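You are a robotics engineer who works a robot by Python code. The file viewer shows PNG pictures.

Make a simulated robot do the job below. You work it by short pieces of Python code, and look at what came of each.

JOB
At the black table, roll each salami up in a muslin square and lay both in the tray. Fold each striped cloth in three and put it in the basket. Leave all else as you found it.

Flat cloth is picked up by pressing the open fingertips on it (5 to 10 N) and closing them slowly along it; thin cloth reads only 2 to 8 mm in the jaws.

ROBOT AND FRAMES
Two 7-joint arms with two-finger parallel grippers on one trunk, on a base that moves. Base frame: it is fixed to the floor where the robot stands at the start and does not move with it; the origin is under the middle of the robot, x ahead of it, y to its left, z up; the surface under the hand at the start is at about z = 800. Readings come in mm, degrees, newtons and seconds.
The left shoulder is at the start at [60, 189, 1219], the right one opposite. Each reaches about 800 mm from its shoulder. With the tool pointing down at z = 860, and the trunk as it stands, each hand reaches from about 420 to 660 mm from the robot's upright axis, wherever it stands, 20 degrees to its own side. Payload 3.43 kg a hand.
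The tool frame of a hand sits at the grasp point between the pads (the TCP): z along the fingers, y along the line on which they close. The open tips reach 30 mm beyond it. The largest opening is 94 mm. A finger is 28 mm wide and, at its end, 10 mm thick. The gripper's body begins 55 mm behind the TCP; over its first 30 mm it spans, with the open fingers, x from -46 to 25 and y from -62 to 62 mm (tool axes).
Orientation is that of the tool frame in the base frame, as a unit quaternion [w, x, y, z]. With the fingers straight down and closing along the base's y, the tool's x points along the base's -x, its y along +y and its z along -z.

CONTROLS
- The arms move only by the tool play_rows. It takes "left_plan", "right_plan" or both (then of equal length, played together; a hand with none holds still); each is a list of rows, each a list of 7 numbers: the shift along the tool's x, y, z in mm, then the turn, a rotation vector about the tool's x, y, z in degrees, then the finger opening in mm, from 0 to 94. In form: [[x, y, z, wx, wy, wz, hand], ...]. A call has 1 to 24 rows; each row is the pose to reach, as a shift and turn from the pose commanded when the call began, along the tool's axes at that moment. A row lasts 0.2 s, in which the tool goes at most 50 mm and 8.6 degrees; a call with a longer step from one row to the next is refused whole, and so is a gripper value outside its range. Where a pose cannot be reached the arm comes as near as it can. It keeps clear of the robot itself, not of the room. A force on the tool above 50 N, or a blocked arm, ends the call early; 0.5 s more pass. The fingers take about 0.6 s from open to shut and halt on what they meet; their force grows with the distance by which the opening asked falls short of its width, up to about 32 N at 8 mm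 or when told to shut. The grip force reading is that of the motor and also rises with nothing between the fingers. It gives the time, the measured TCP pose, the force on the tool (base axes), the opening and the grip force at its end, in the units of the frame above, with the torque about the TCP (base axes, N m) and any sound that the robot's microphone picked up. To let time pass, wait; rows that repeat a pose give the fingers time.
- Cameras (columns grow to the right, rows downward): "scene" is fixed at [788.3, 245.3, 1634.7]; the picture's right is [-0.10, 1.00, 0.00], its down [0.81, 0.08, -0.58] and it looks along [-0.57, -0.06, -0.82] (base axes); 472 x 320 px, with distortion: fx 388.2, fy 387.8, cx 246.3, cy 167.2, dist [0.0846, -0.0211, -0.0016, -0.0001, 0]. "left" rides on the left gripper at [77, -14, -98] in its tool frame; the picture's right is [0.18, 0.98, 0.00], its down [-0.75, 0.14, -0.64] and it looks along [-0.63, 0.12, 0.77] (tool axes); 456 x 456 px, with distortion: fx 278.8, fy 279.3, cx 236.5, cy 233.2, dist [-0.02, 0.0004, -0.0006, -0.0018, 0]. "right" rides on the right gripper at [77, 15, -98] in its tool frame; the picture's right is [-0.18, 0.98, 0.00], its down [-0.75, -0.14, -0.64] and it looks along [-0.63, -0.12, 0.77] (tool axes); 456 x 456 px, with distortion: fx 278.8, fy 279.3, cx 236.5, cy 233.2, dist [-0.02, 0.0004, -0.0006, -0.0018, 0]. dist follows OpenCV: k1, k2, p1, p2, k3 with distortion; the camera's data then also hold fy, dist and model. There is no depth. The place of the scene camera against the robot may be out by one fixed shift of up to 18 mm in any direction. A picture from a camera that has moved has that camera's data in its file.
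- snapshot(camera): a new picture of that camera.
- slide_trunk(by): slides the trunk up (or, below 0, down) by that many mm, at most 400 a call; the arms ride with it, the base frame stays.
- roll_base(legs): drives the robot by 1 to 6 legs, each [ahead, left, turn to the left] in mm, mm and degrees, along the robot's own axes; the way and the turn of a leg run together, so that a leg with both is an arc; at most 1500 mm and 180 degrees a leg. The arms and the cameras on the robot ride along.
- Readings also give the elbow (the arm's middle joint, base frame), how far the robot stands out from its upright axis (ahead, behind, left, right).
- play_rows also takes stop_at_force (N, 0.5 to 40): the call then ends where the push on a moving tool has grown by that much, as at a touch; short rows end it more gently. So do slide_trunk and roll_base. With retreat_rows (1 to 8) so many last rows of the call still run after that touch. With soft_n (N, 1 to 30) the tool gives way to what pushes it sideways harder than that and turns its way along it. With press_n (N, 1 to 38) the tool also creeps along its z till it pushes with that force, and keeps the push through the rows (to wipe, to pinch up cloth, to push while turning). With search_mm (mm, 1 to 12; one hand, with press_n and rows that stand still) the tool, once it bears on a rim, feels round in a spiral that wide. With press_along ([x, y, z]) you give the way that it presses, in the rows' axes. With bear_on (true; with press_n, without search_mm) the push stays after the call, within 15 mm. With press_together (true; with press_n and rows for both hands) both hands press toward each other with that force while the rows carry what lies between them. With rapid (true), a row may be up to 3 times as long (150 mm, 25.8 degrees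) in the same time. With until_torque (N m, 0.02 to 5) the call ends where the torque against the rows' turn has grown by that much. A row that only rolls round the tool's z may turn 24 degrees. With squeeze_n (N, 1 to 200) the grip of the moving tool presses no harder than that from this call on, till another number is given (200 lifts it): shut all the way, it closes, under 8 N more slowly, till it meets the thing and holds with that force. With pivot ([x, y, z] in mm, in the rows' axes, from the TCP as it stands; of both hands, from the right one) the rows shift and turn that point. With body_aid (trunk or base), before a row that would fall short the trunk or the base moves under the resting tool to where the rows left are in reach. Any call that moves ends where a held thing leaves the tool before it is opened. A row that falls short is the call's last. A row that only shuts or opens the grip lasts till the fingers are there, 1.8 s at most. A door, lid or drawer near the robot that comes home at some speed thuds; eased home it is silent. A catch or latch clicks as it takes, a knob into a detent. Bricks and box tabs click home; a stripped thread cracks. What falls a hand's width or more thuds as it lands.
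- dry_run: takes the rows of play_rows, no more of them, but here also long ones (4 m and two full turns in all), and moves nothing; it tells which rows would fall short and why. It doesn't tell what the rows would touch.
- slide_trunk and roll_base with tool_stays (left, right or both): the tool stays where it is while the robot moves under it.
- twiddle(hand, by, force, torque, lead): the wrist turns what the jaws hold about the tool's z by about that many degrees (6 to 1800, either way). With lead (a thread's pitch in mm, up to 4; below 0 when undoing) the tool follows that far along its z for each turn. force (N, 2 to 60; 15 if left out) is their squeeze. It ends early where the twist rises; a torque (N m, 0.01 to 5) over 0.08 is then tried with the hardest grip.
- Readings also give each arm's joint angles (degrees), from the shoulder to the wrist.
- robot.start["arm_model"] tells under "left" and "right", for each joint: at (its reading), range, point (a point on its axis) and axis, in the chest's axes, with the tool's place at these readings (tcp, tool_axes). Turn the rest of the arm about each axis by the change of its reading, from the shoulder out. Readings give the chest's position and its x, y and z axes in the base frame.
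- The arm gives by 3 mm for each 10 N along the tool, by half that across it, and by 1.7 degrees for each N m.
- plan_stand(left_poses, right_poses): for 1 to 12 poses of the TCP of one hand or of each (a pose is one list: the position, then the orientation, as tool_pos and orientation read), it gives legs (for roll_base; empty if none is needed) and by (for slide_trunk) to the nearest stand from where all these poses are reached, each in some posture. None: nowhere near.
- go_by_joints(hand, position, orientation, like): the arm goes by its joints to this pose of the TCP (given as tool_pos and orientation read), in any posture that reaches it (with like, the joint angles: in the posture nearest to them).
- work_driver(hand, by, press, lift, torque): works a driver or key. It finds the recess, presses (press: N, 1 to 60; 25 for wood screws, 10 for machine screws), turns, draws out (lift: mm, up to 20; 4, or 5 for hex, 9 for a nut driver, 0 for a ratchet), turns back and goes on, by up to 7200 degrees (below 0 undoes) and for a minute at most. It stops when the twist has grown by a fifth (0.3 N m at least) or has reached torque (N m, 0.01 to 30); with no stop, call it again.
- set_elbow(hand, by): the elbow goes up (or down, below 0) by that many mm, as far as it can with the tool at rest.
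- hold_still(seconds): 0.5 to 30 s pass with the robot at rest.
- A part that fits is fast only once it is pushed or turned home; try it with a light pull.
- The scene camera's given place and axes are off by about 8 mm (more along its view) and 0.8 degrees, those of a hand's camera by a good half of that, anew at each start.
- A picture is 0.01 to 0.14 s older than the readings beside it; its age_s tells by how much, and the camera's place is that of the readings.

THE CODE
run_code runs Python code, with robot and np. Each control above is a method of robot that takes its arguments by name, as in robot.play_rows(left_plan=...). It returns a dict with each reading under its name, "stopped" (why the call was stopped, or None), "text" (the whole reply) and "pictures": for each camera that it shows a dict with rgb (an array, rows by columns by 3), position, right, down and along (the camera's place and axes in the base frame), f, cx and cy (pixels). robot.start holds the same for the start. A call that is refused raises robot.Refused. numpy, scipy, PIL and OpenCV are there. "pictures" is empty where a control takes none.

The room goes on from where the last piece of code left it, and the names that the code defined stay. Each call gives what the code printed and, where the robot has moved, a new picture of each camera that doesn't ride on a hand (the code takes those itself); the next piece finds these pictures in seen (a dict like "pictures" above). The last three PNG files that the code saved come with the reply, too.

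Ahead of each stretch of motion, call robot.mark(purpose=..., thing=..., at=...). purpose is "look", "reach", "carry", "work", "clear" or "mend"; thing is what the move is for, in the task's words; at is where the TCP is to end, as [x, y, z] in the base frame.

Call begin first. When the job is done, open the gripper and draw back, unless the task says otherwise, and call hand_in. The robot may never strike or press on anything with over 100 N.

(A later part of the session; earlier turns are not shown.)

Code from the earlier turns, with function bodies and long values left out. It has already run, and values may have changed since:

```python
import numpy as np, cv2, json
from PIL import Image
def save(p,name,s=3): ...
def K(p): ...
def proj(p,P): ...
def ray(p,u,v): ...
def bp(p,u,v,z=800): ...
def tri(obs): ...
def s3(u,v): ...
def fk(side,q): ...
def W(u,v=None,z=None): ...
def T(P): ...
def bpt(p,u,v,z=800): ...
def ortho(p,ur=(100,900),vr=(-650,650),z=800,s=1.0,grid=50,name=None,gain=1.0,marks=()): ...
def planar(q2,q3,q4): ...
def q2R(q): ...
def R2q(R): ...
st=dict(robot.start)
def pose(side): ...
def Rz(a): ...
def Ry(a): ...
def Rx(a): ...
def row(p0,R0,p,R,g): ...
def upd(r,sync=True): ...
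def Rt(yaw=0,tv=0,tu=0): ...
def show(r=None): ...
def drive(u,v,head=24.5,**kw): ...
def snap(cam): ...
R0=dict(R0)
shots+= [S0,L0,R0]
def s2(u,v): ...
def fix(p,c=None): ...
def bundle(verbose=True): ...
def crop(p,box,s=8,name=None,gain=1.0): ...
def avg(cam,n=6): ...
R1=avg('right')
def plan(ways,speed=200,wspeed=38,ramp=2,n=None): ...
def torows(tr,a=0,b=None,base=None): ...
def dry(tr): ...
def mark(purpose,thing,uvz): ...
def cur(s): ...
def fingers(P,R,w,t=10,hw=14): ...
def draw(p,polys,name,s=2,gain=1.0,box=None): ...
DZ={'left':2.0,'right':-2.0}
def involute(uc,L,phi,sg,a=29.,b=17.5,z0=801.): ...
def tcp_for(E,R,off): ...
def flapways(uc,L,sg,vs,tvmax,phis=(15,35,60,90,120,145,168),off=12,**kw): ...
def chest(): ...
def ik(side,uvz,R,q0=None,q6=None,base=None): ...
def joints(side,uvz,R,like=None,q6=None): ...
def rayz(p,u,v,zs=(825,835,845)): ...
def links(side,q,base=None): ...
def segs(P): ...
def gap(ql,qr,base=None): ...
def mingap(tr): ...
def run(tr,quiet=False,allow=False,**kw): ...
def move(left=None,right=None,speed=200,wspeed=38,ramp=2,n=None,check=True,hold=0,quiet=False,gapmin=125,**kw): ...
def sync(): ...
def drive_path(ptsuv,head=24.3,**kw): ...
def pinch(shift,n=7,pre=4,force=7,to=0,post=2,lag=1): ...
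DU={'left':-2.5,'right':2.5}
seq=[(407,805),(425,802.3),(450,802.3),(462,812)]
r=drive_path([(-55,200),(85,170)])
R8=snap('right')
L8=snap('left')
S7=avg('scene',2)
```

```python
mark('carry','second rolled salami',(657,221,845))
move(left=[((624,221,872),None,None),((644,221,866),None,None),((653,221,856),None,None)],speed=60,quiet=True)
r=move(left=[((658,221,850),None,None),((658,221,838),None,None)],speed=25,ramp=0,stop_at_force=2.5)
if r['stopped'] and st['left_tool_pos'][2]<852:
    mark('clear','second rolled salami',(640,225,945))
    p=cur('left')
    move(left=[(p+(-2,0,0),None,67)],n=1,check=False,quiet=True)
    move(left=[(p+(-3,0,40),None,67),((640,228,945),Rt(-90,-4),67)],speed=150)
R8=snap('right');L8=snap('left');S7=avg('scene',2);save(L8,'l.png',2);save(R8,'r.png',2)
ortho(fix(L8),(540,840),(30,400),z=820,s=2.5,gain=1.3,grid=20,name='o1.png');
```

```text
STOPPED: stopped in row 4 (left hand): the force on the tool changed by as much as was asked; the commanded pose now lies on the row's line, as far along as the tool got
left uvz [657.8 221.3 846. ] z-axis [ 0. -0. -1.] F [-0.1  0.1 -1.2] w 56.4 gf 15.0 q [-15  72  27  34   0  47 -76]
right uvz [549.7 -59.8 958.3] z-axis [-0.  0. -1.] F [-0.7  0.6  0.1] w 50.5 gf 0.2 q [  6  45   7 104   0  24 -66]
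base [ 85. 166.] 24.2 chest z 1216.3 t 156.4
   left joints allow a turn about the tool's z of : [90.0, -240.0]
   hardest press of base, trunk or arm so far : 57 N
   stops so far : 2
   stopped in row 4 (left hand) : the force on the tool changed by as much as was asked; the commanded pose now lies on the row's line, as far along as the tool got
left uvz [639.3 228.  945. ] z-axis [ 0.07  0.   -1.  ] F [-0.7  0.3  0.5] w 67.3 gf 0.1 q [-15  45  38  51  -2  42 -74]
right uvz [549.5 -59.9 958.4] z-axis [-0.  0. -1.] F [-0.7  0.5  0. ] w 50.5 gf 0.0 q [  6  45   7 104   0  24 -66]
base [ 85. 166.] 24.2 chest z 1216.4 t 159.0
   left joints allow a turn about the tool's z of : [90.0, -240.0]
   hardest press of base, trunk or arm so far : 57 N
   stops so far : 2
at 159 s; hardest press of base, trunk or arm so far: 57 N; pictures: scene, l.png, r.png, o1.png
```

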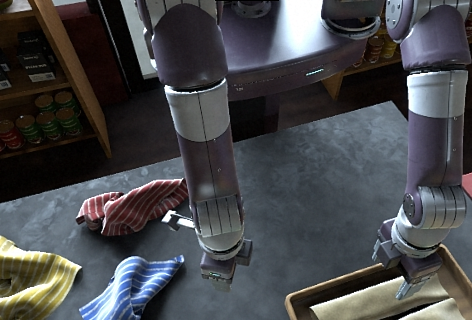

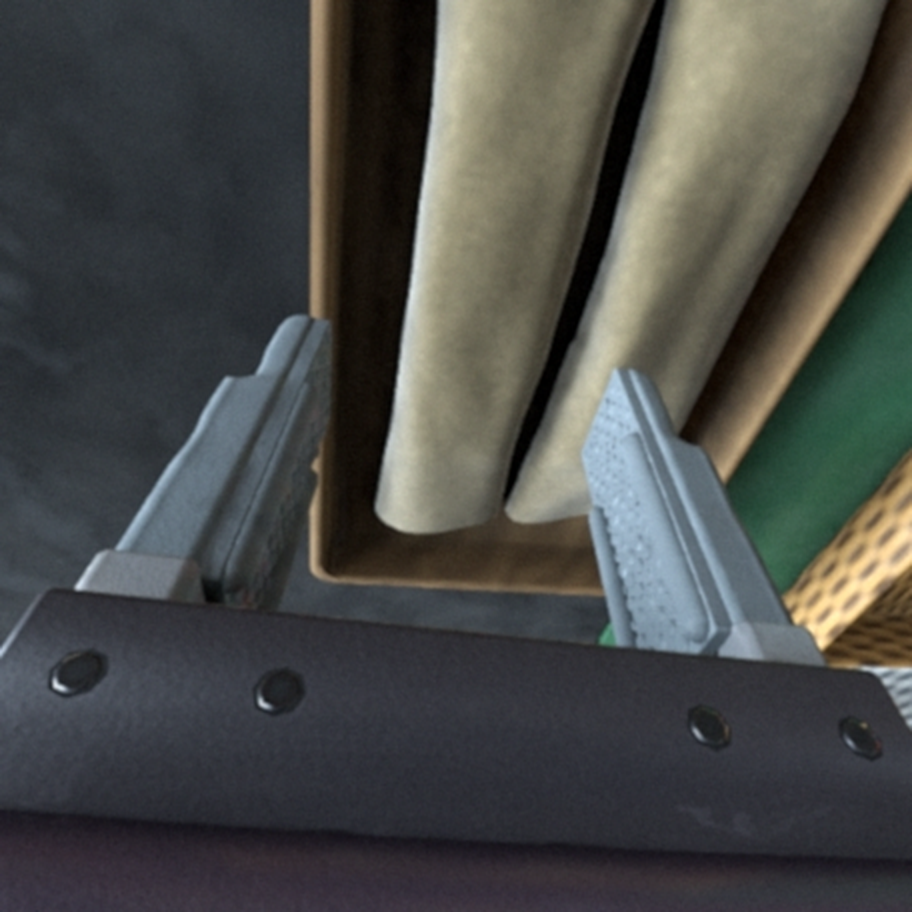

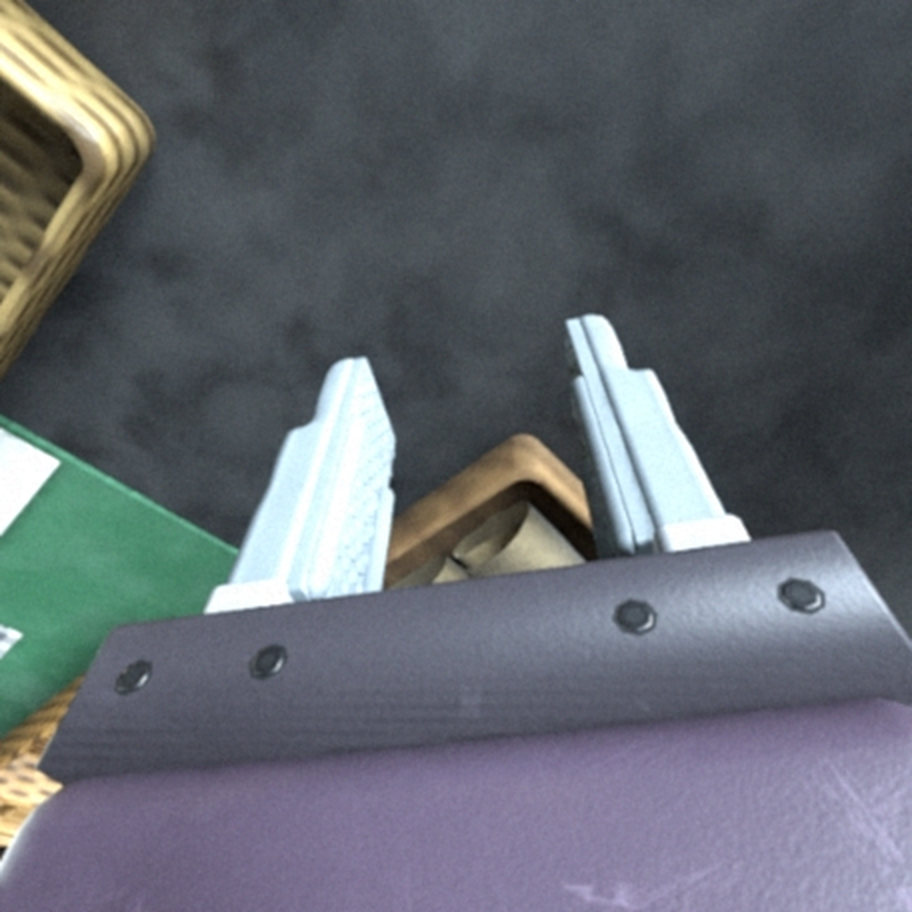

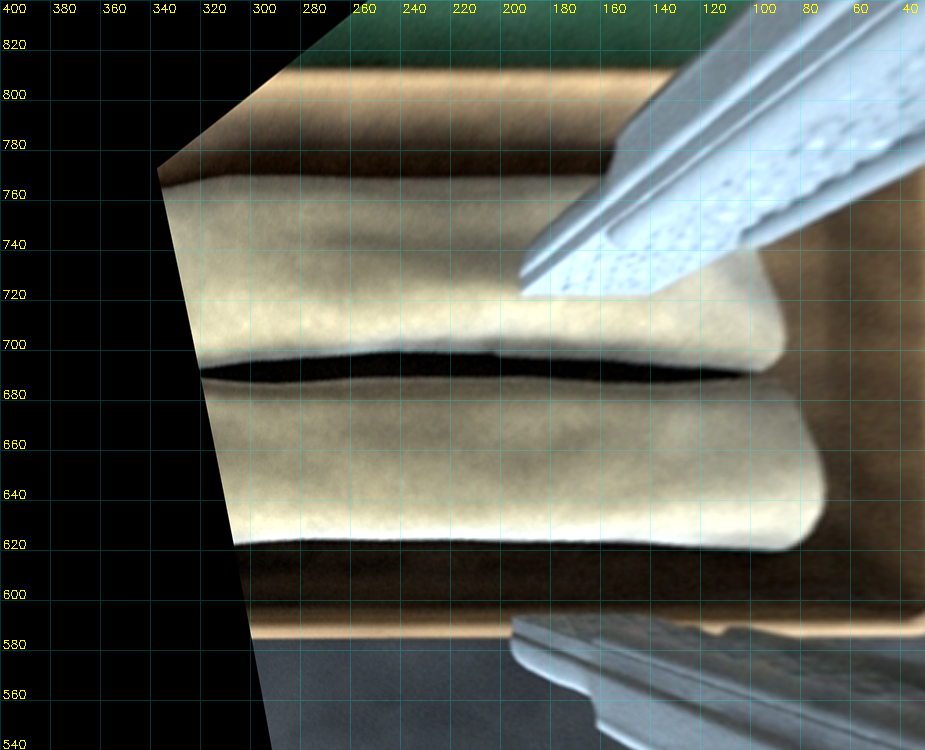

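```python
mark('look','basket and striped cloths',(440,-90,1070))
move(left=[((400,290,1050),Rt(-40),40)],right=[((440,-90,1070),Rt(-28,-8),94)],speed=220)
R10=avg('right',3);S10=avg('scene',4);save(R10,'r.png',2)
ortho(fix(R10),(300,950),(-750,50),z=802,s=1.4,gain=1.2,grid=50,name='o1.png');
crop(S10,(0,160,220,320),6,'a.png',1.3)
```

```text
left uvz [ 398.7  289.4 1049.7] z-axis [ 0.    0.01 -1.  ] F [0.  0.  0.4] w 39.4 gf 0.0 q [-15  -9  48 113  -1  28 -24]
right uvz [ 438.   -88.8 1070.5] z-axis [ 0.14 -0.   -0.99] F [-0.4  0.2 -0.2] w 93.0 gf 0.2 q [ 14  12  12 132   6  17   8]
base [ 85. 166.] 24.2 chest z 1217.8 t 162.4
   left joints allow a turn about the tool's z of : [140.0, -190.0]
   right joints allow a turn about the tool's z of : [160.0, -180.0]
   hardest press of base, trunk or arm so far : 57 N
   stops so far : 2
at 162 s; hardest press of base, trunk or arm so far: 57 N; pictures: scene, r.png, o1.png, a.png
```

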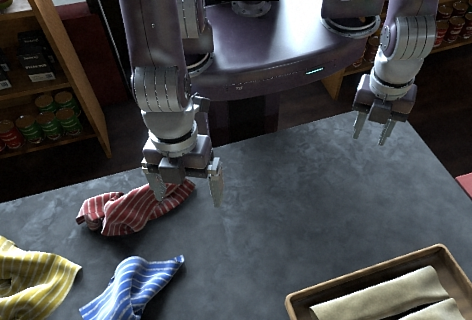

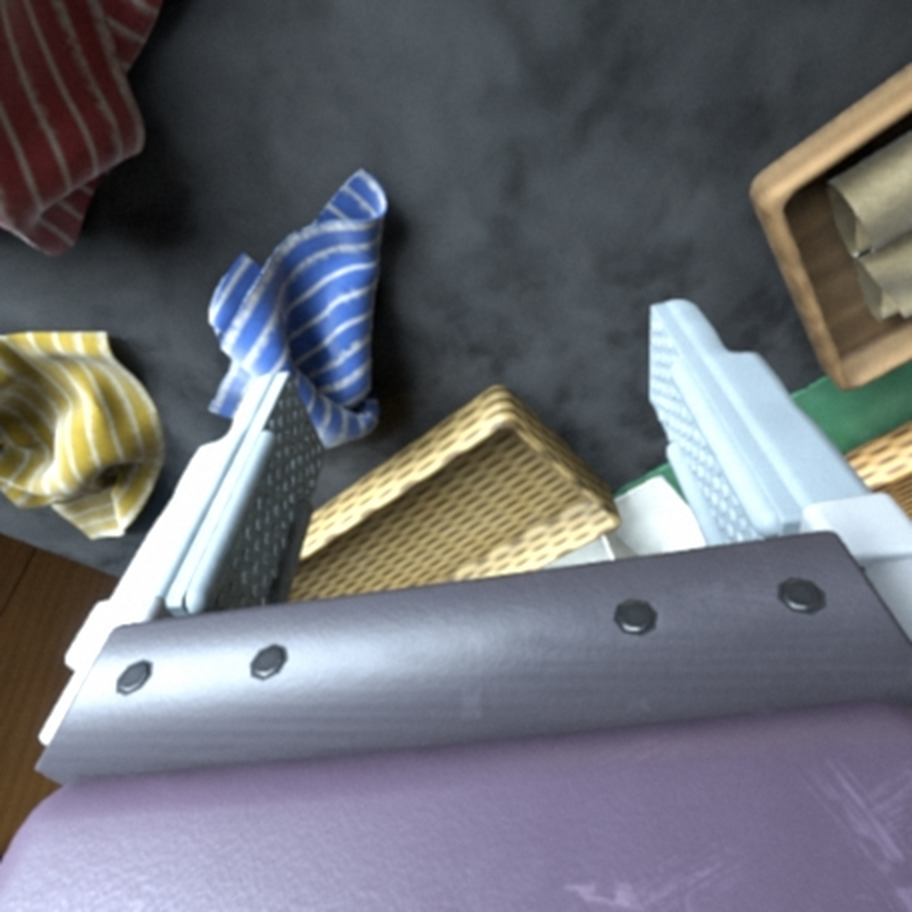

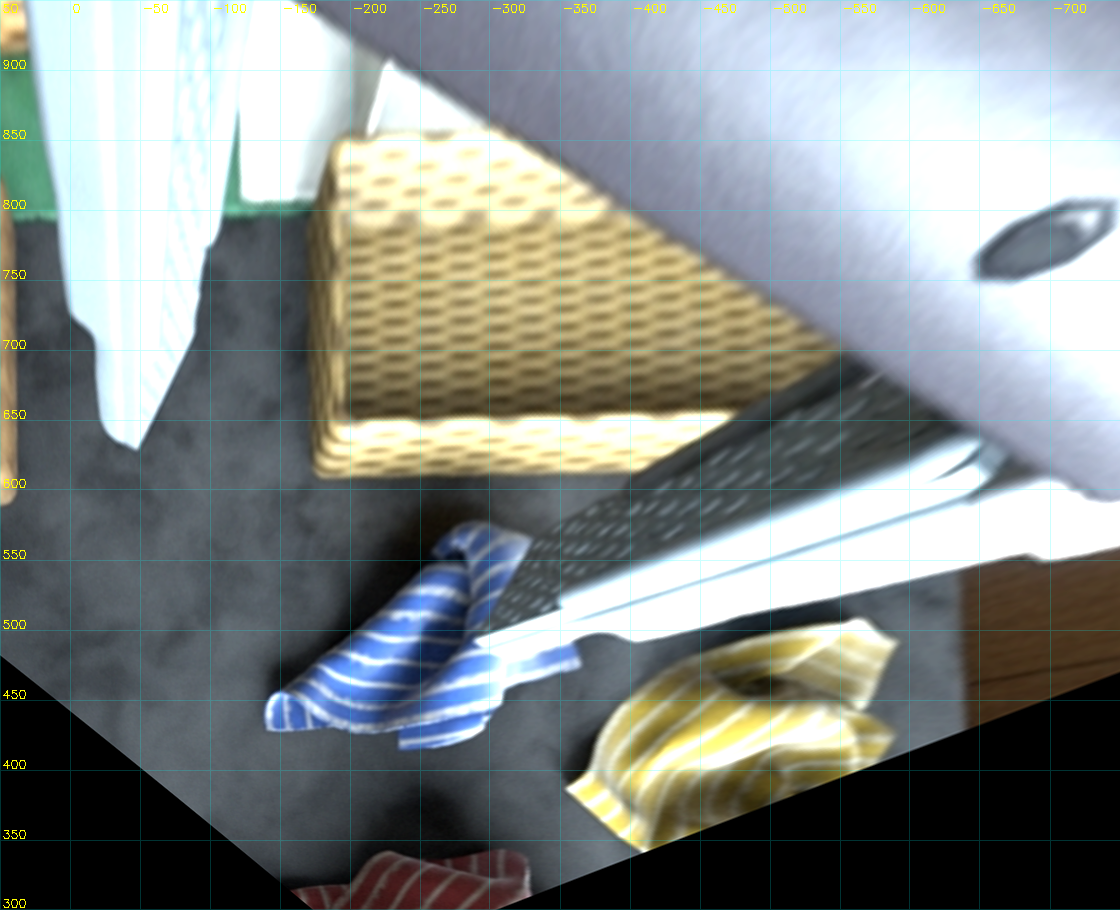

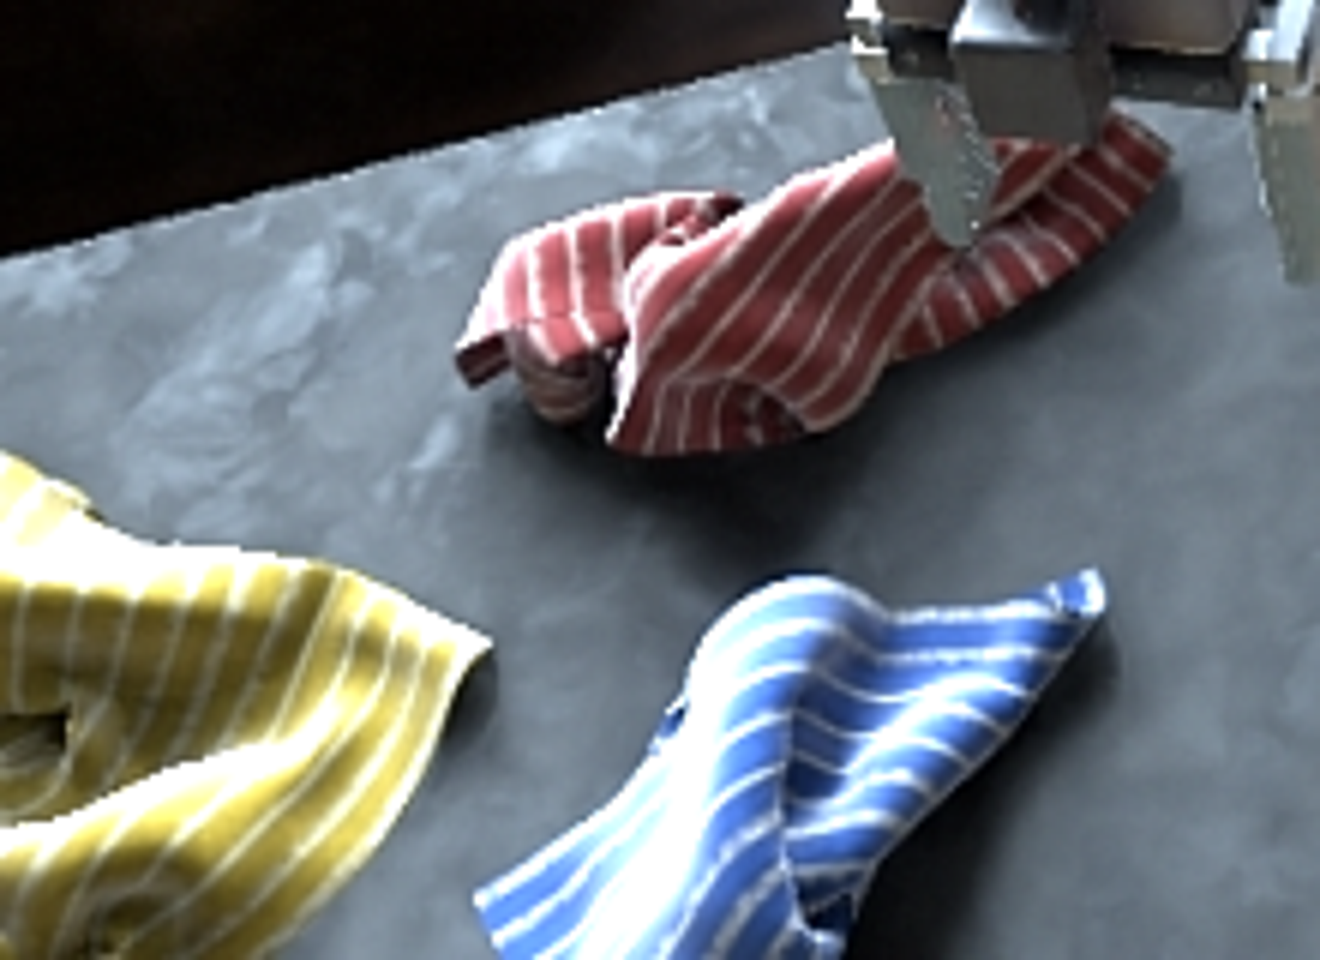

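```python
mark('reach','red striped cloth',(300,-435,1070))
r=drive_path([(-50,-180)])
R11=avg('right',3);L11=avg('left',3);S11=avg('scene',4);save(R11,'r.png',2);save(L11,'l.png',2);crop(S11,(0,160,220,320),6,'a.png',1.3)
```

```text
left uvz [ 264.2  -57.  1049.8] z-axis [-0.  0. -1.] F [ 0.1 -0.   0.5] w 39.4 gf 0.1 q [-15  -9  48 113   0  28 -25]
right uvz [ 303.  -435.3 1070.3] z-axis [ 0.14 -0.   -0.99] F [-0.7  0.2  0.1] w 93.0 gf 0.0 q [ 14  12  12 132   6  17   8]
base [ -51. -177.] 24.2 chest z 1217.7 t 165.2
   hardest press of base, trunk or arm so far : 57 N
   stops so far : 2
at 165 s; hardest press of base, trunk or arm so far: 57 N; pictures: scene, r.png, l.png, a.png
```

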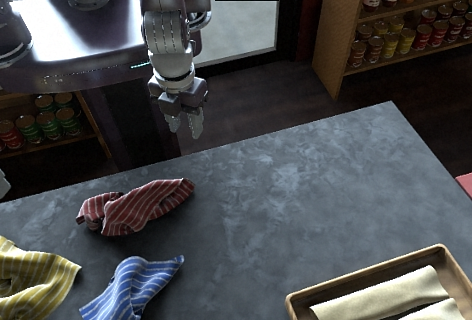

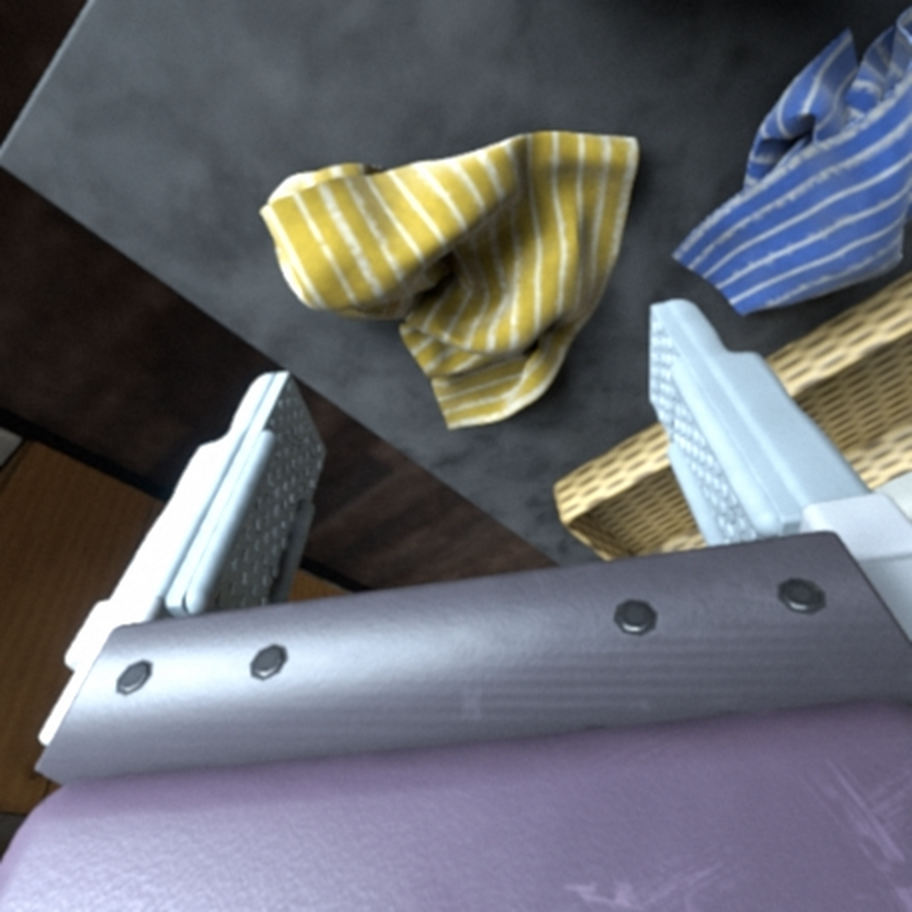

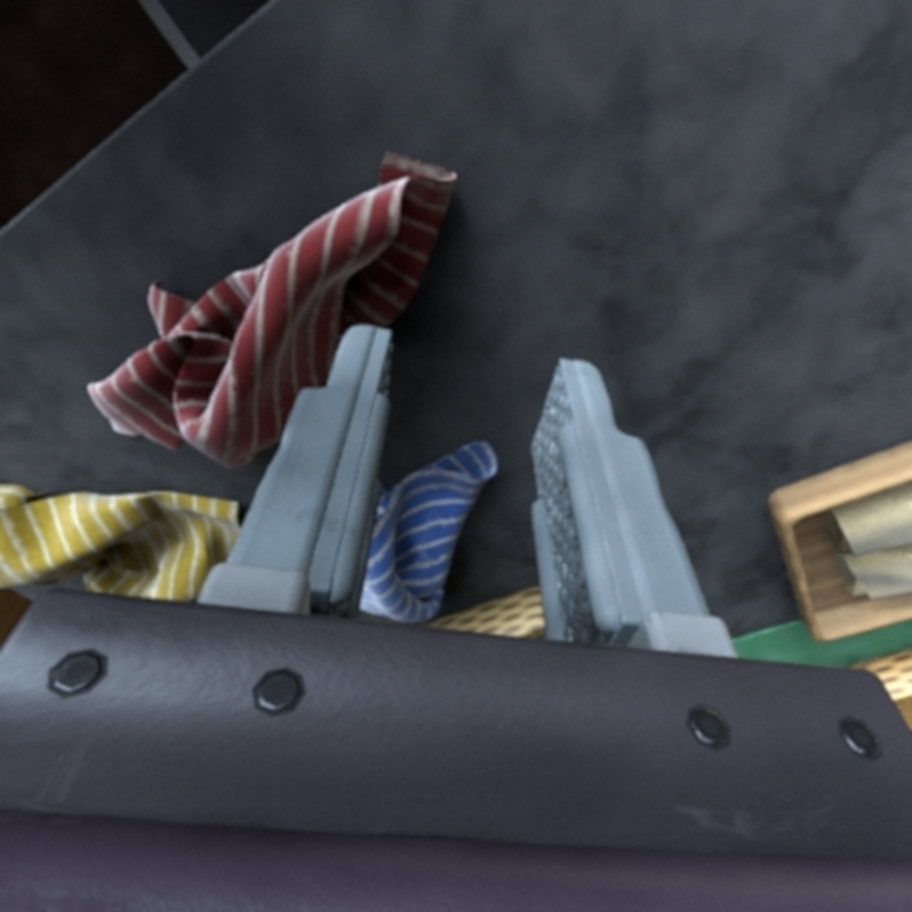

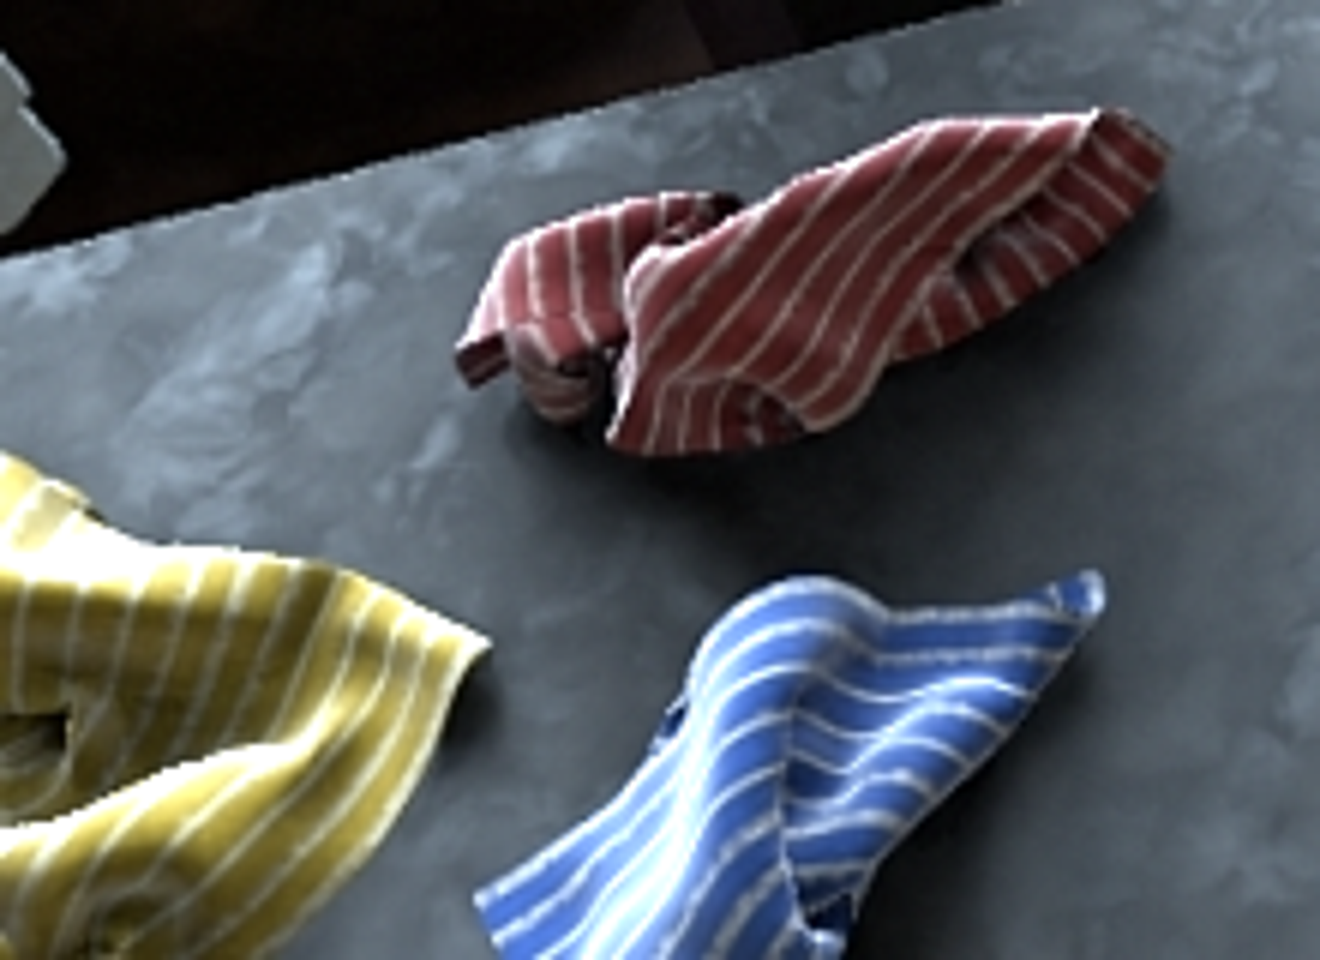

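```python
ortho(fix(R11),(200,660),(-660,-200),z=808,s=2.4,gain=1.15,grid=20,name='o1.png');
ortho(fix(L11),(160,400),(-400,-20),z=812,s=3,gain=1.7,grid=20,name='o2.png');
ortho(fix(R0),(160,400),(-400,-20),z=812,s=3,gain=1.4,grid=20,name='o3.png');
def tt(*obs): 
    X,e=tri([(fix(p),u,v) for p,u,v in obs]); return np.round(T(X),1),e
def c6(u,v,x0=0,y0=160,s=6): return (x0+(u+.5)/s-.5,y0+(v+.5)/s-.5)
print('Y1',tt((R11,*s2(638,138)),(S11,*c6(492,645)),(R10,*s2(106,332)),(L11,*s2(238,502))))
print('Y2',tt((R11,*s2(447,428)),(R10,*s2(91,540))))
print('B1',tt((R11,*s2(673,256)),(S11,*c6(472,897)),(R10,*s2(209,410)),(R0,*s2(358,515))))
print('R1',tt((L11,*s2(387,152)),(R1,*s2(52,96)),(shots[[i for i,p in enumerate(shots) if p is R1][0]],*s2(52,96))))
print('R2',tt((L11,*s2(153,284)),(R0,*s2(182,161))))
print('R3',tt((L11,*s2(88,387)),(R0,*s2(118,292))))
print('basket',tt((R11,*s2(556,490)),(R11,*s2(556,490)),) if 0 else [rayz(R11,*s2(*q),(802,850)) for q in((556,487),(566,522))], tt((R10,*s2(497,388)),(R0,*s2(635,521))), tt((R10,*s2(512,420)),(shots[-1] if 0 else R8,*s2(90,160))))
```

```text
Y1 (array([ 383.8, -351.1,  803.9]), [array([-1.7, -0.4]), array([1.4, 0.7]), array([-2.2, -2.2]), array([-0. ,  2.7])])
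Y2 (array([ 487.6, -584. ,  803.7]), [array([0.7, 2.3]), array([-0.7, -2. ])])
B1 (array([ 472.8, -364.3,  802.4]), [array([1., 2.]), array([1.5, 0.6]), array([-1.2, -0.6]), array([-1.6, -0.5])])
R1 (array([234.3, -88.7, 809.8]), [array([ 3.4, 10.2]), array([-1.8, -6.2]), array([-1.8, -6.2])])
R2 (array([ 217.3, -278.7,  771.4]), [array([2.5, 0.3]), array([-2.9, -0.4])])
R3 (array([ 244.4, -355.5,  805.3]), [array([ 2.4, -0.1]), array([-2.8,  0. ])])
basket [[[615.6, -554.1], [563.8, -531.7]], [[670.4, -576.3], [611.3, -551.0]]] (array([ 610.4, -175.5,  805.2]), [array([ 0.4, -1.1]), array([-0.6,  1. ])]) (array([ 639.1, -182.8,  816.8]), [array([ 0.6, -0. ]), array([-0.5, -1.4])])
at 165 s; hardest press of base, trunk or arm so far: 57 N; pictures: o1.png, o2.png, o3.png
```

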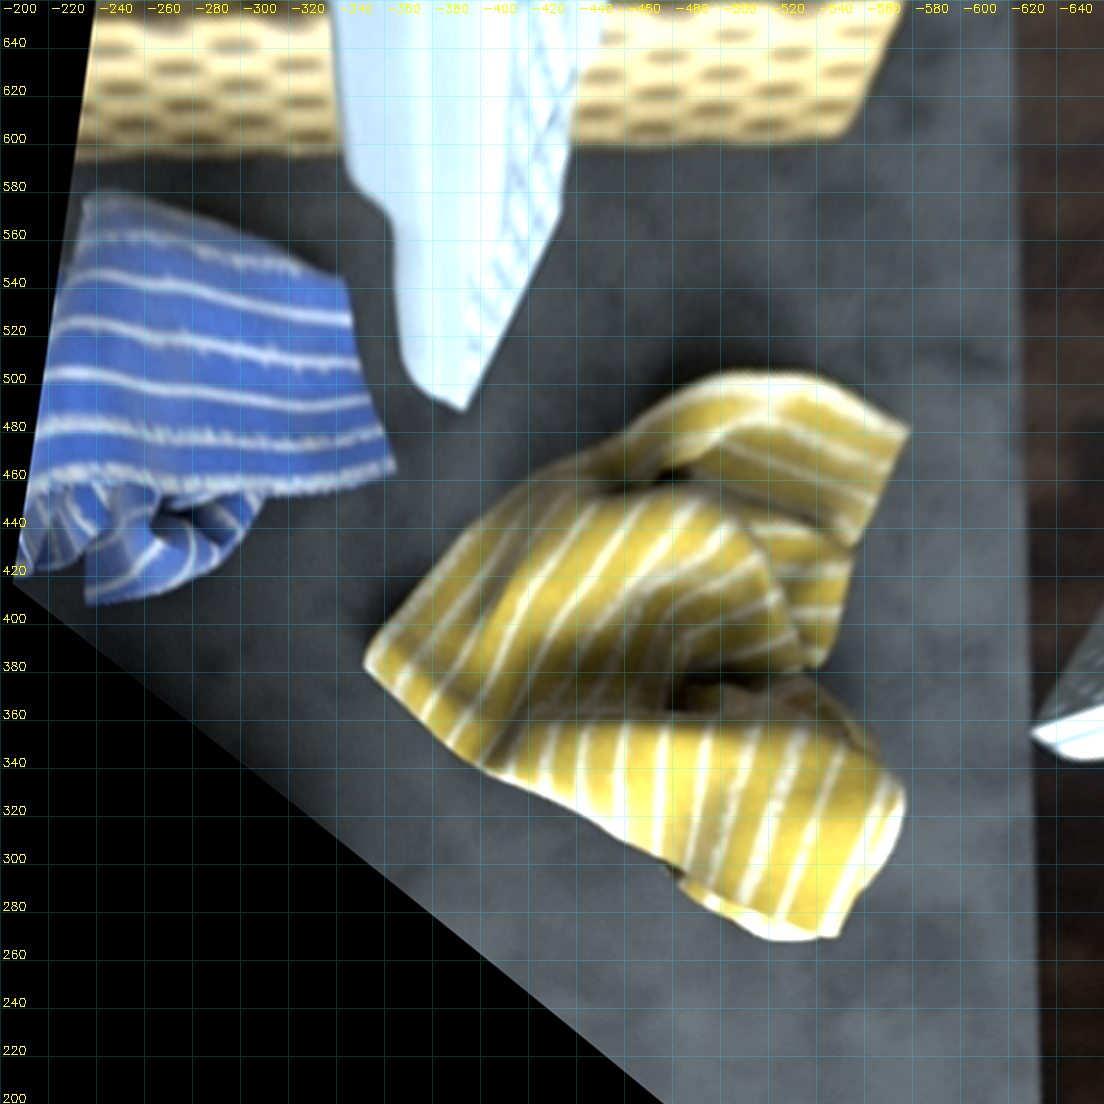

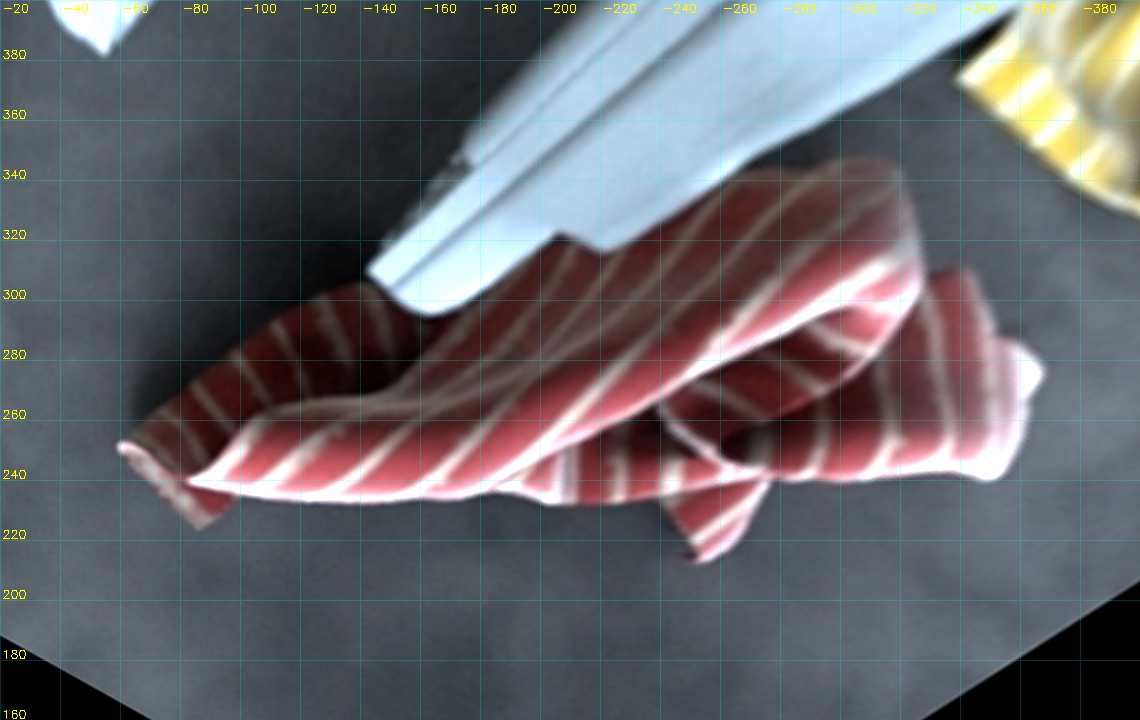

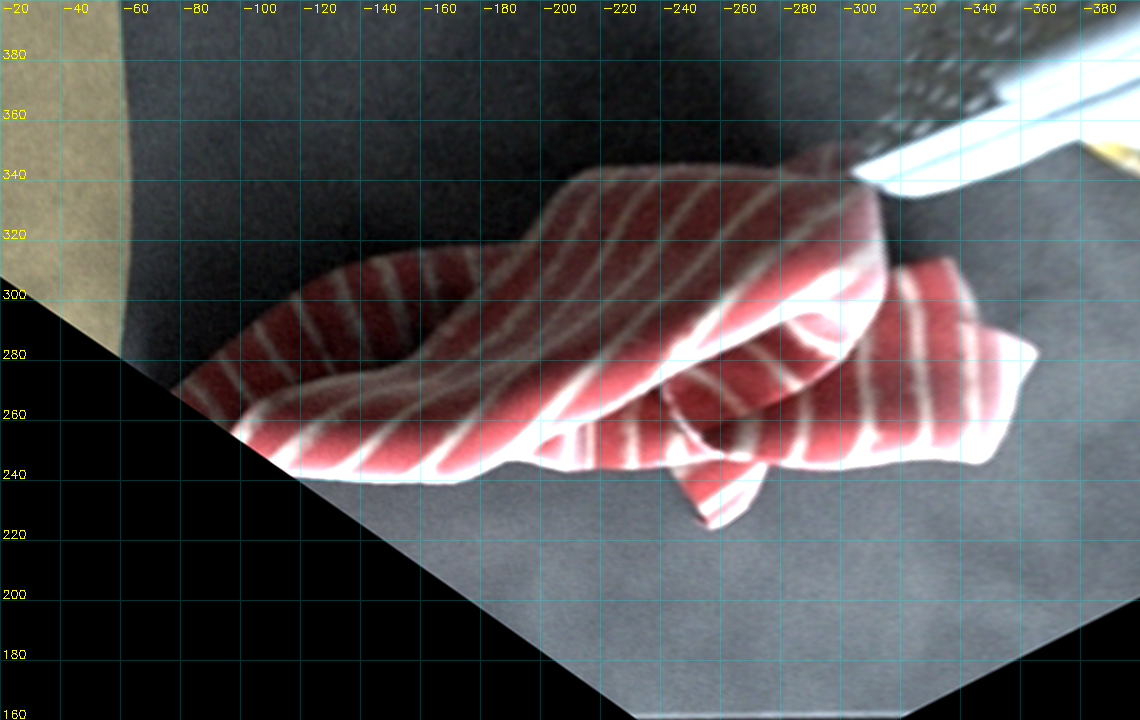

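```python
def corner_pose(c,e,n,along=15,inn=17):
    e=np.array(e,float);e/=np.linalg.norm(e);n=np.array(n,float);n-=e*(n@e);n/=np.linalg.norm(n)
    p=np.array(c,float)+along*e+inn*n; return p,float(np.degrees(np.arctan2(e[1],e[0]))),n
pL,yL,nL=corner_pose((384,-351),(0.75,-0.66),(-1,-1)); pR,yR,nR=corner_pose((485,-582),(0.45,0.89),(-1,0))
print(pL,yL,pR,yR)
mark('reach','yellow striped cloth',(*pR,890))
move(left=[((330,-220,990),Rt(-41),30),((*pL,900),Rt(yL),24)],right=[((390,-505,1000),Rt(20,-4),55),((*pR,895),Rt(yR),24)],speed=220)
L9=snap('left');R9=snap('right');save(L9,'l.png',2);save(R9,'r.png',2)
a=[ortho(fix(L9),(300,470),(-460,-290),z=803,s=3.5,gain=1.2,grid=10),ortho(fix(R9),(390,560),(-640,-470),z=799.5,s=3.5,gain=1.2,grid=10)]
Image.fromarray(np.hstack(a)).save('o1.png'); print(gap(st['left_joint angles'],st['right_joint angles']))
```

```text
[ 384.03002854 -373.67154821] -41.34777721969367 [ 476.59728195 -560.94306933] 63.1780187984185
left uvz [ 383.4 -373.2  899.3] z-axis [ 0.  0. -1.] F [-0.1  0.2  0.1] w 23.2 gf 0.1 q [-46  65  22  43   0  49   4]
right uvz [ 477.4 -560.8  895.3] z-axis [-0.  0. -1.] F [-0.2  0.4  0.2] w 23.2 gf 0.0 q [ 23  67   6  70   0  38 -86]
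base [ -51. -177.] 24.2 chest z 1217.7 t 169.4
   left joints allow a turn about the tool's z of : [170.0, -160.0]
   right joints allow a turn about the tool's z of : [250.0, -80.0]
   hardest press of base, trunk or arm so far : 57 N
   stops so far : 2
(np.float64(184.9), array([ 384., -375., 1105.]), array([ 418., -539., 1184.]))
at 169 s; hardest press of base, trunk or arm so far: 57 N; pictures: scene, l.png, r.png, o1.png
```

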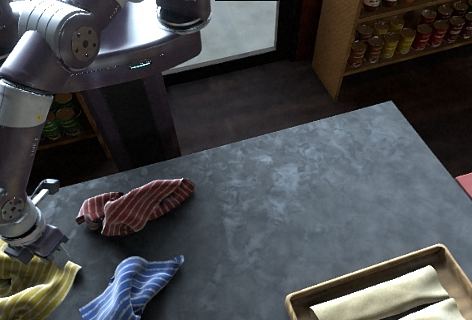

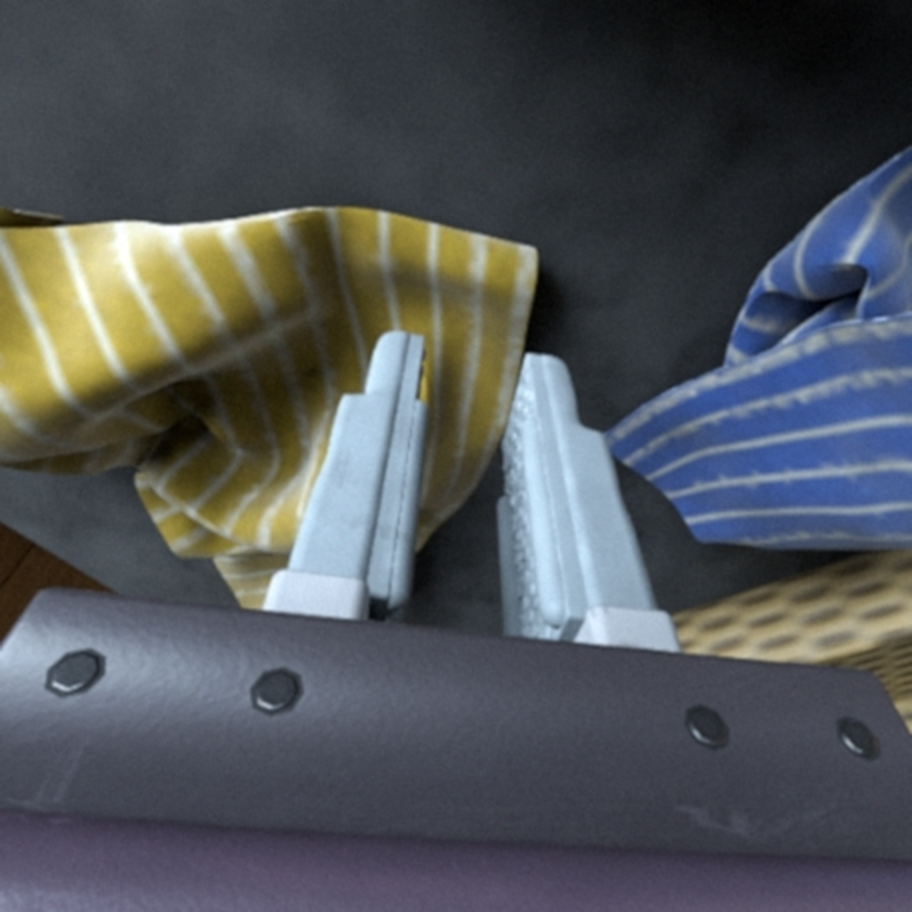

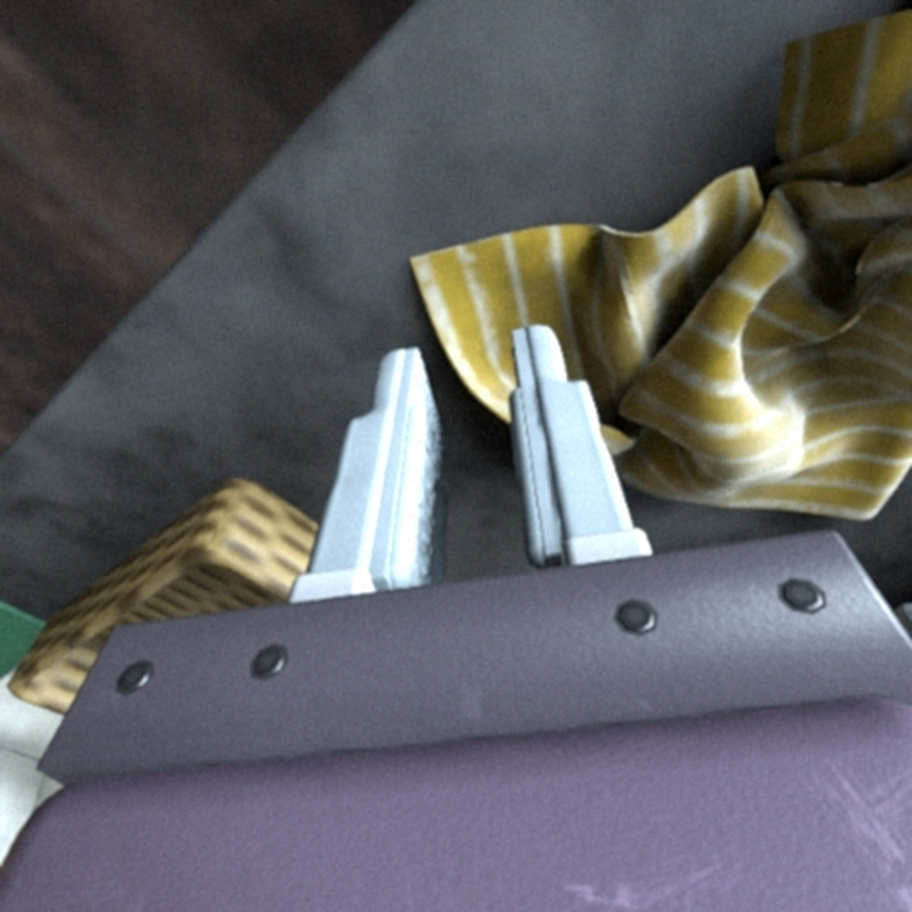

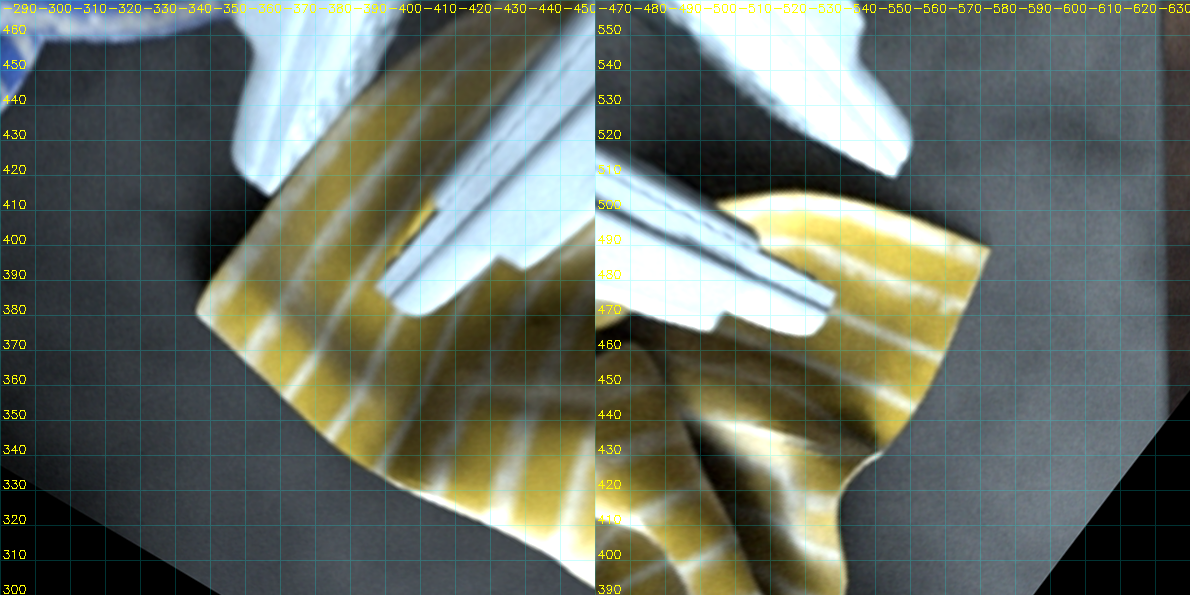

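```python
pL,yL,nL=corner_pose((380.5,-346.5),(0.82,-0.57),(-1,-1),16,17); pR,yR,nR=corner_pose((489,-583),(0.36,0.93),(-1,0),16,17)
move(left=[((*pL,862),Rt(yL),24),((*pL,838),None,24)],right=[((*pR,858),Rt(yR),24),((*pR,834),None,24)],speed=100,quiet=True)
r=pinch({'left':(*(nL*7),0),'right':(*(nR*7),0)},n=6,pre=5)
L6=snap('left');R6=snap('right');save(L6,'l.png',2);save(R6,'r.png',2)
```

```text
left uvz [ 381.2 -374.4  833.3] z-axis [ 0.    0.01 -1.  ] F [0.4 2.1 6.7] w 1.6 gf 31.9 q [-46  78  19  35   0  48  12]
right uvz [ 475.  -558.8  828.6] z-axis [ 0.   -0.01 -1.  ] F [ 1.  -0.7  6.5] w 0.3 gf 0.1 q [ 23  77   6  62   0  34 -91]
base [ -51. -177.] 24.2 chest z 1217.9 t 174.9
   left joints allow a turn about the tool's z of : [180.0, -160.0]
   right joints allow a turn about the tool's z of : [260.0, -80.0]
   hardest press of base, trunk or arm so far : 57 N
   stops so far : 2
at 175 s; hardest press of base, trunk or arm so far: 57 N; pictures: scene, l.png, r.png
```

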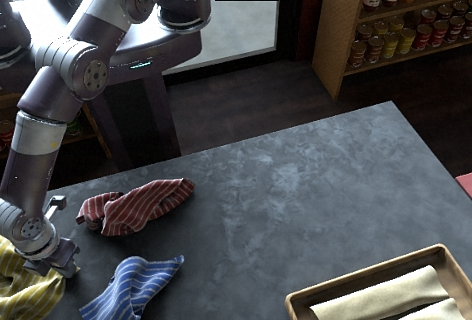

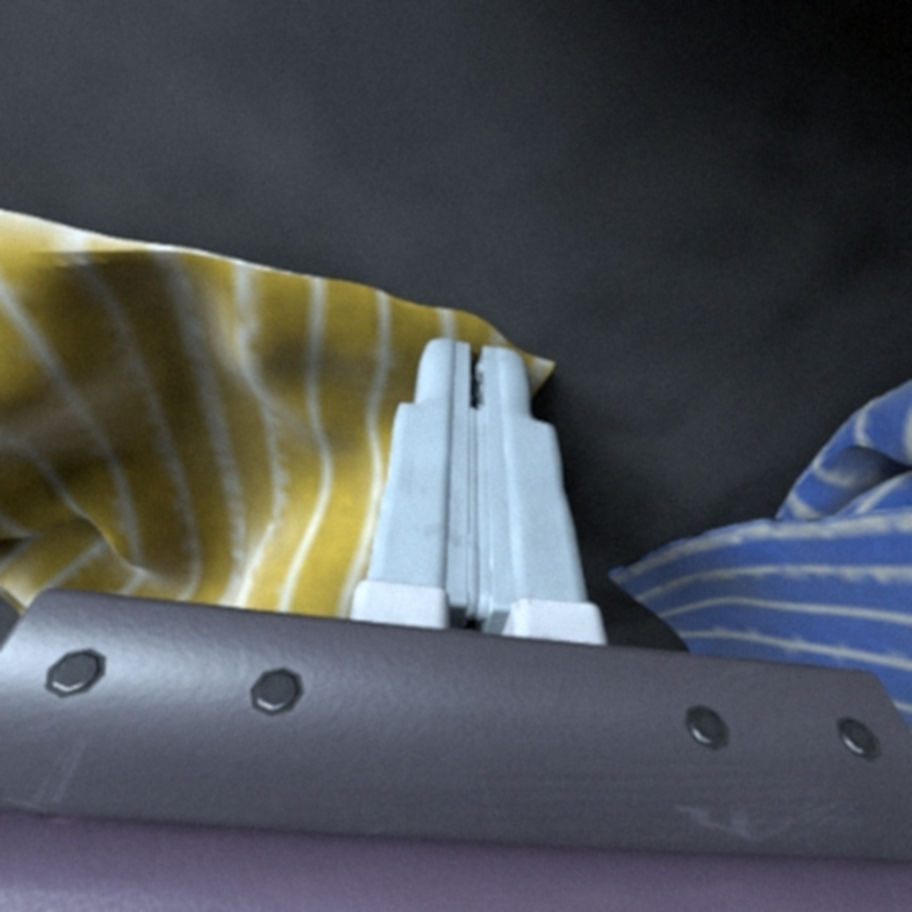

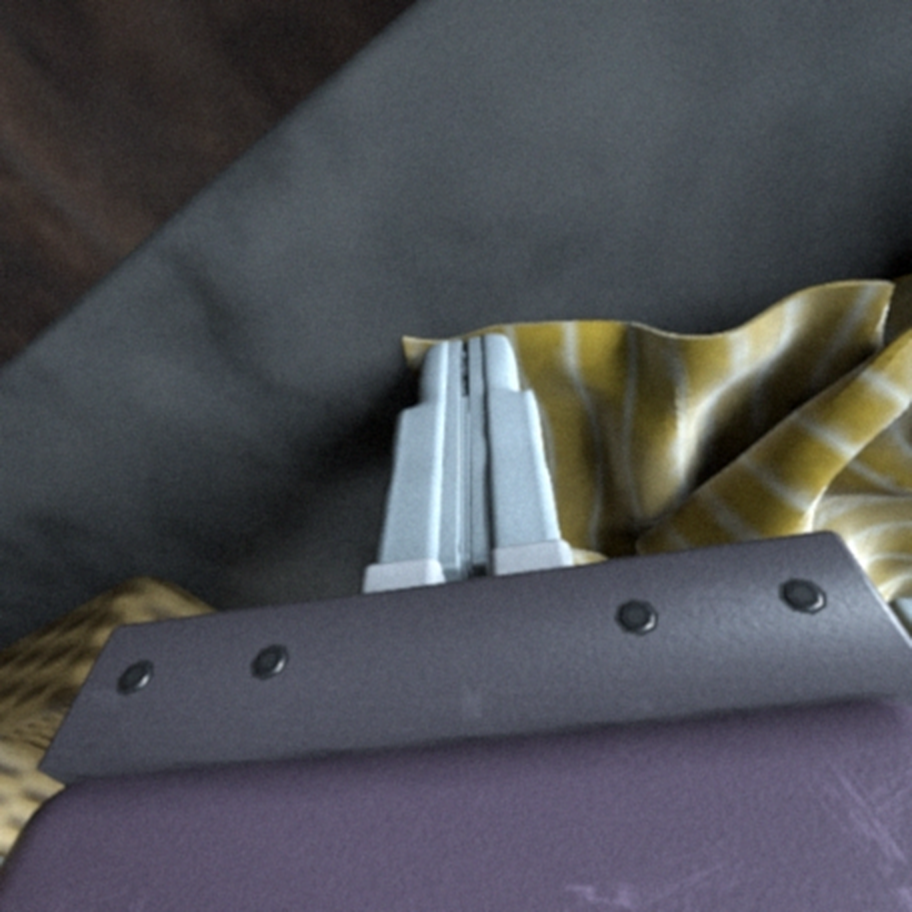

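```python
mark('mend','yellow striped cloth',(*(pR+nR*10),848))
pl,pr=cur('left'),cur('right')
move(left=[((*pl[:2],840),None,20),((*(pL+nL*10),852),None,42)],right=[((*pr[:2],836),None,20),((*(pR+nR*10),848),None,42)],speed=60,quiet=True); sync()
L9=snap('left');R9=snap('right');save(L9,'l.png',2);save(R9,'r.png',2)
a=[ortho(fix(L9),(300,470),(-460,-290),z=803.5,s=3.5,gain=1.2,grid=10),ortho(fix(R9),(390,560),(-640,-470),z=799,s=3.5,gain=1.2,grid=10)]
Image.fromarray(np.hstack(a)).save('o1.png')
```

```text
at 176 s; hardest press of base, trunk or arm so far: 57 N; pictures: scene, l.png, r.png, o1.png
```

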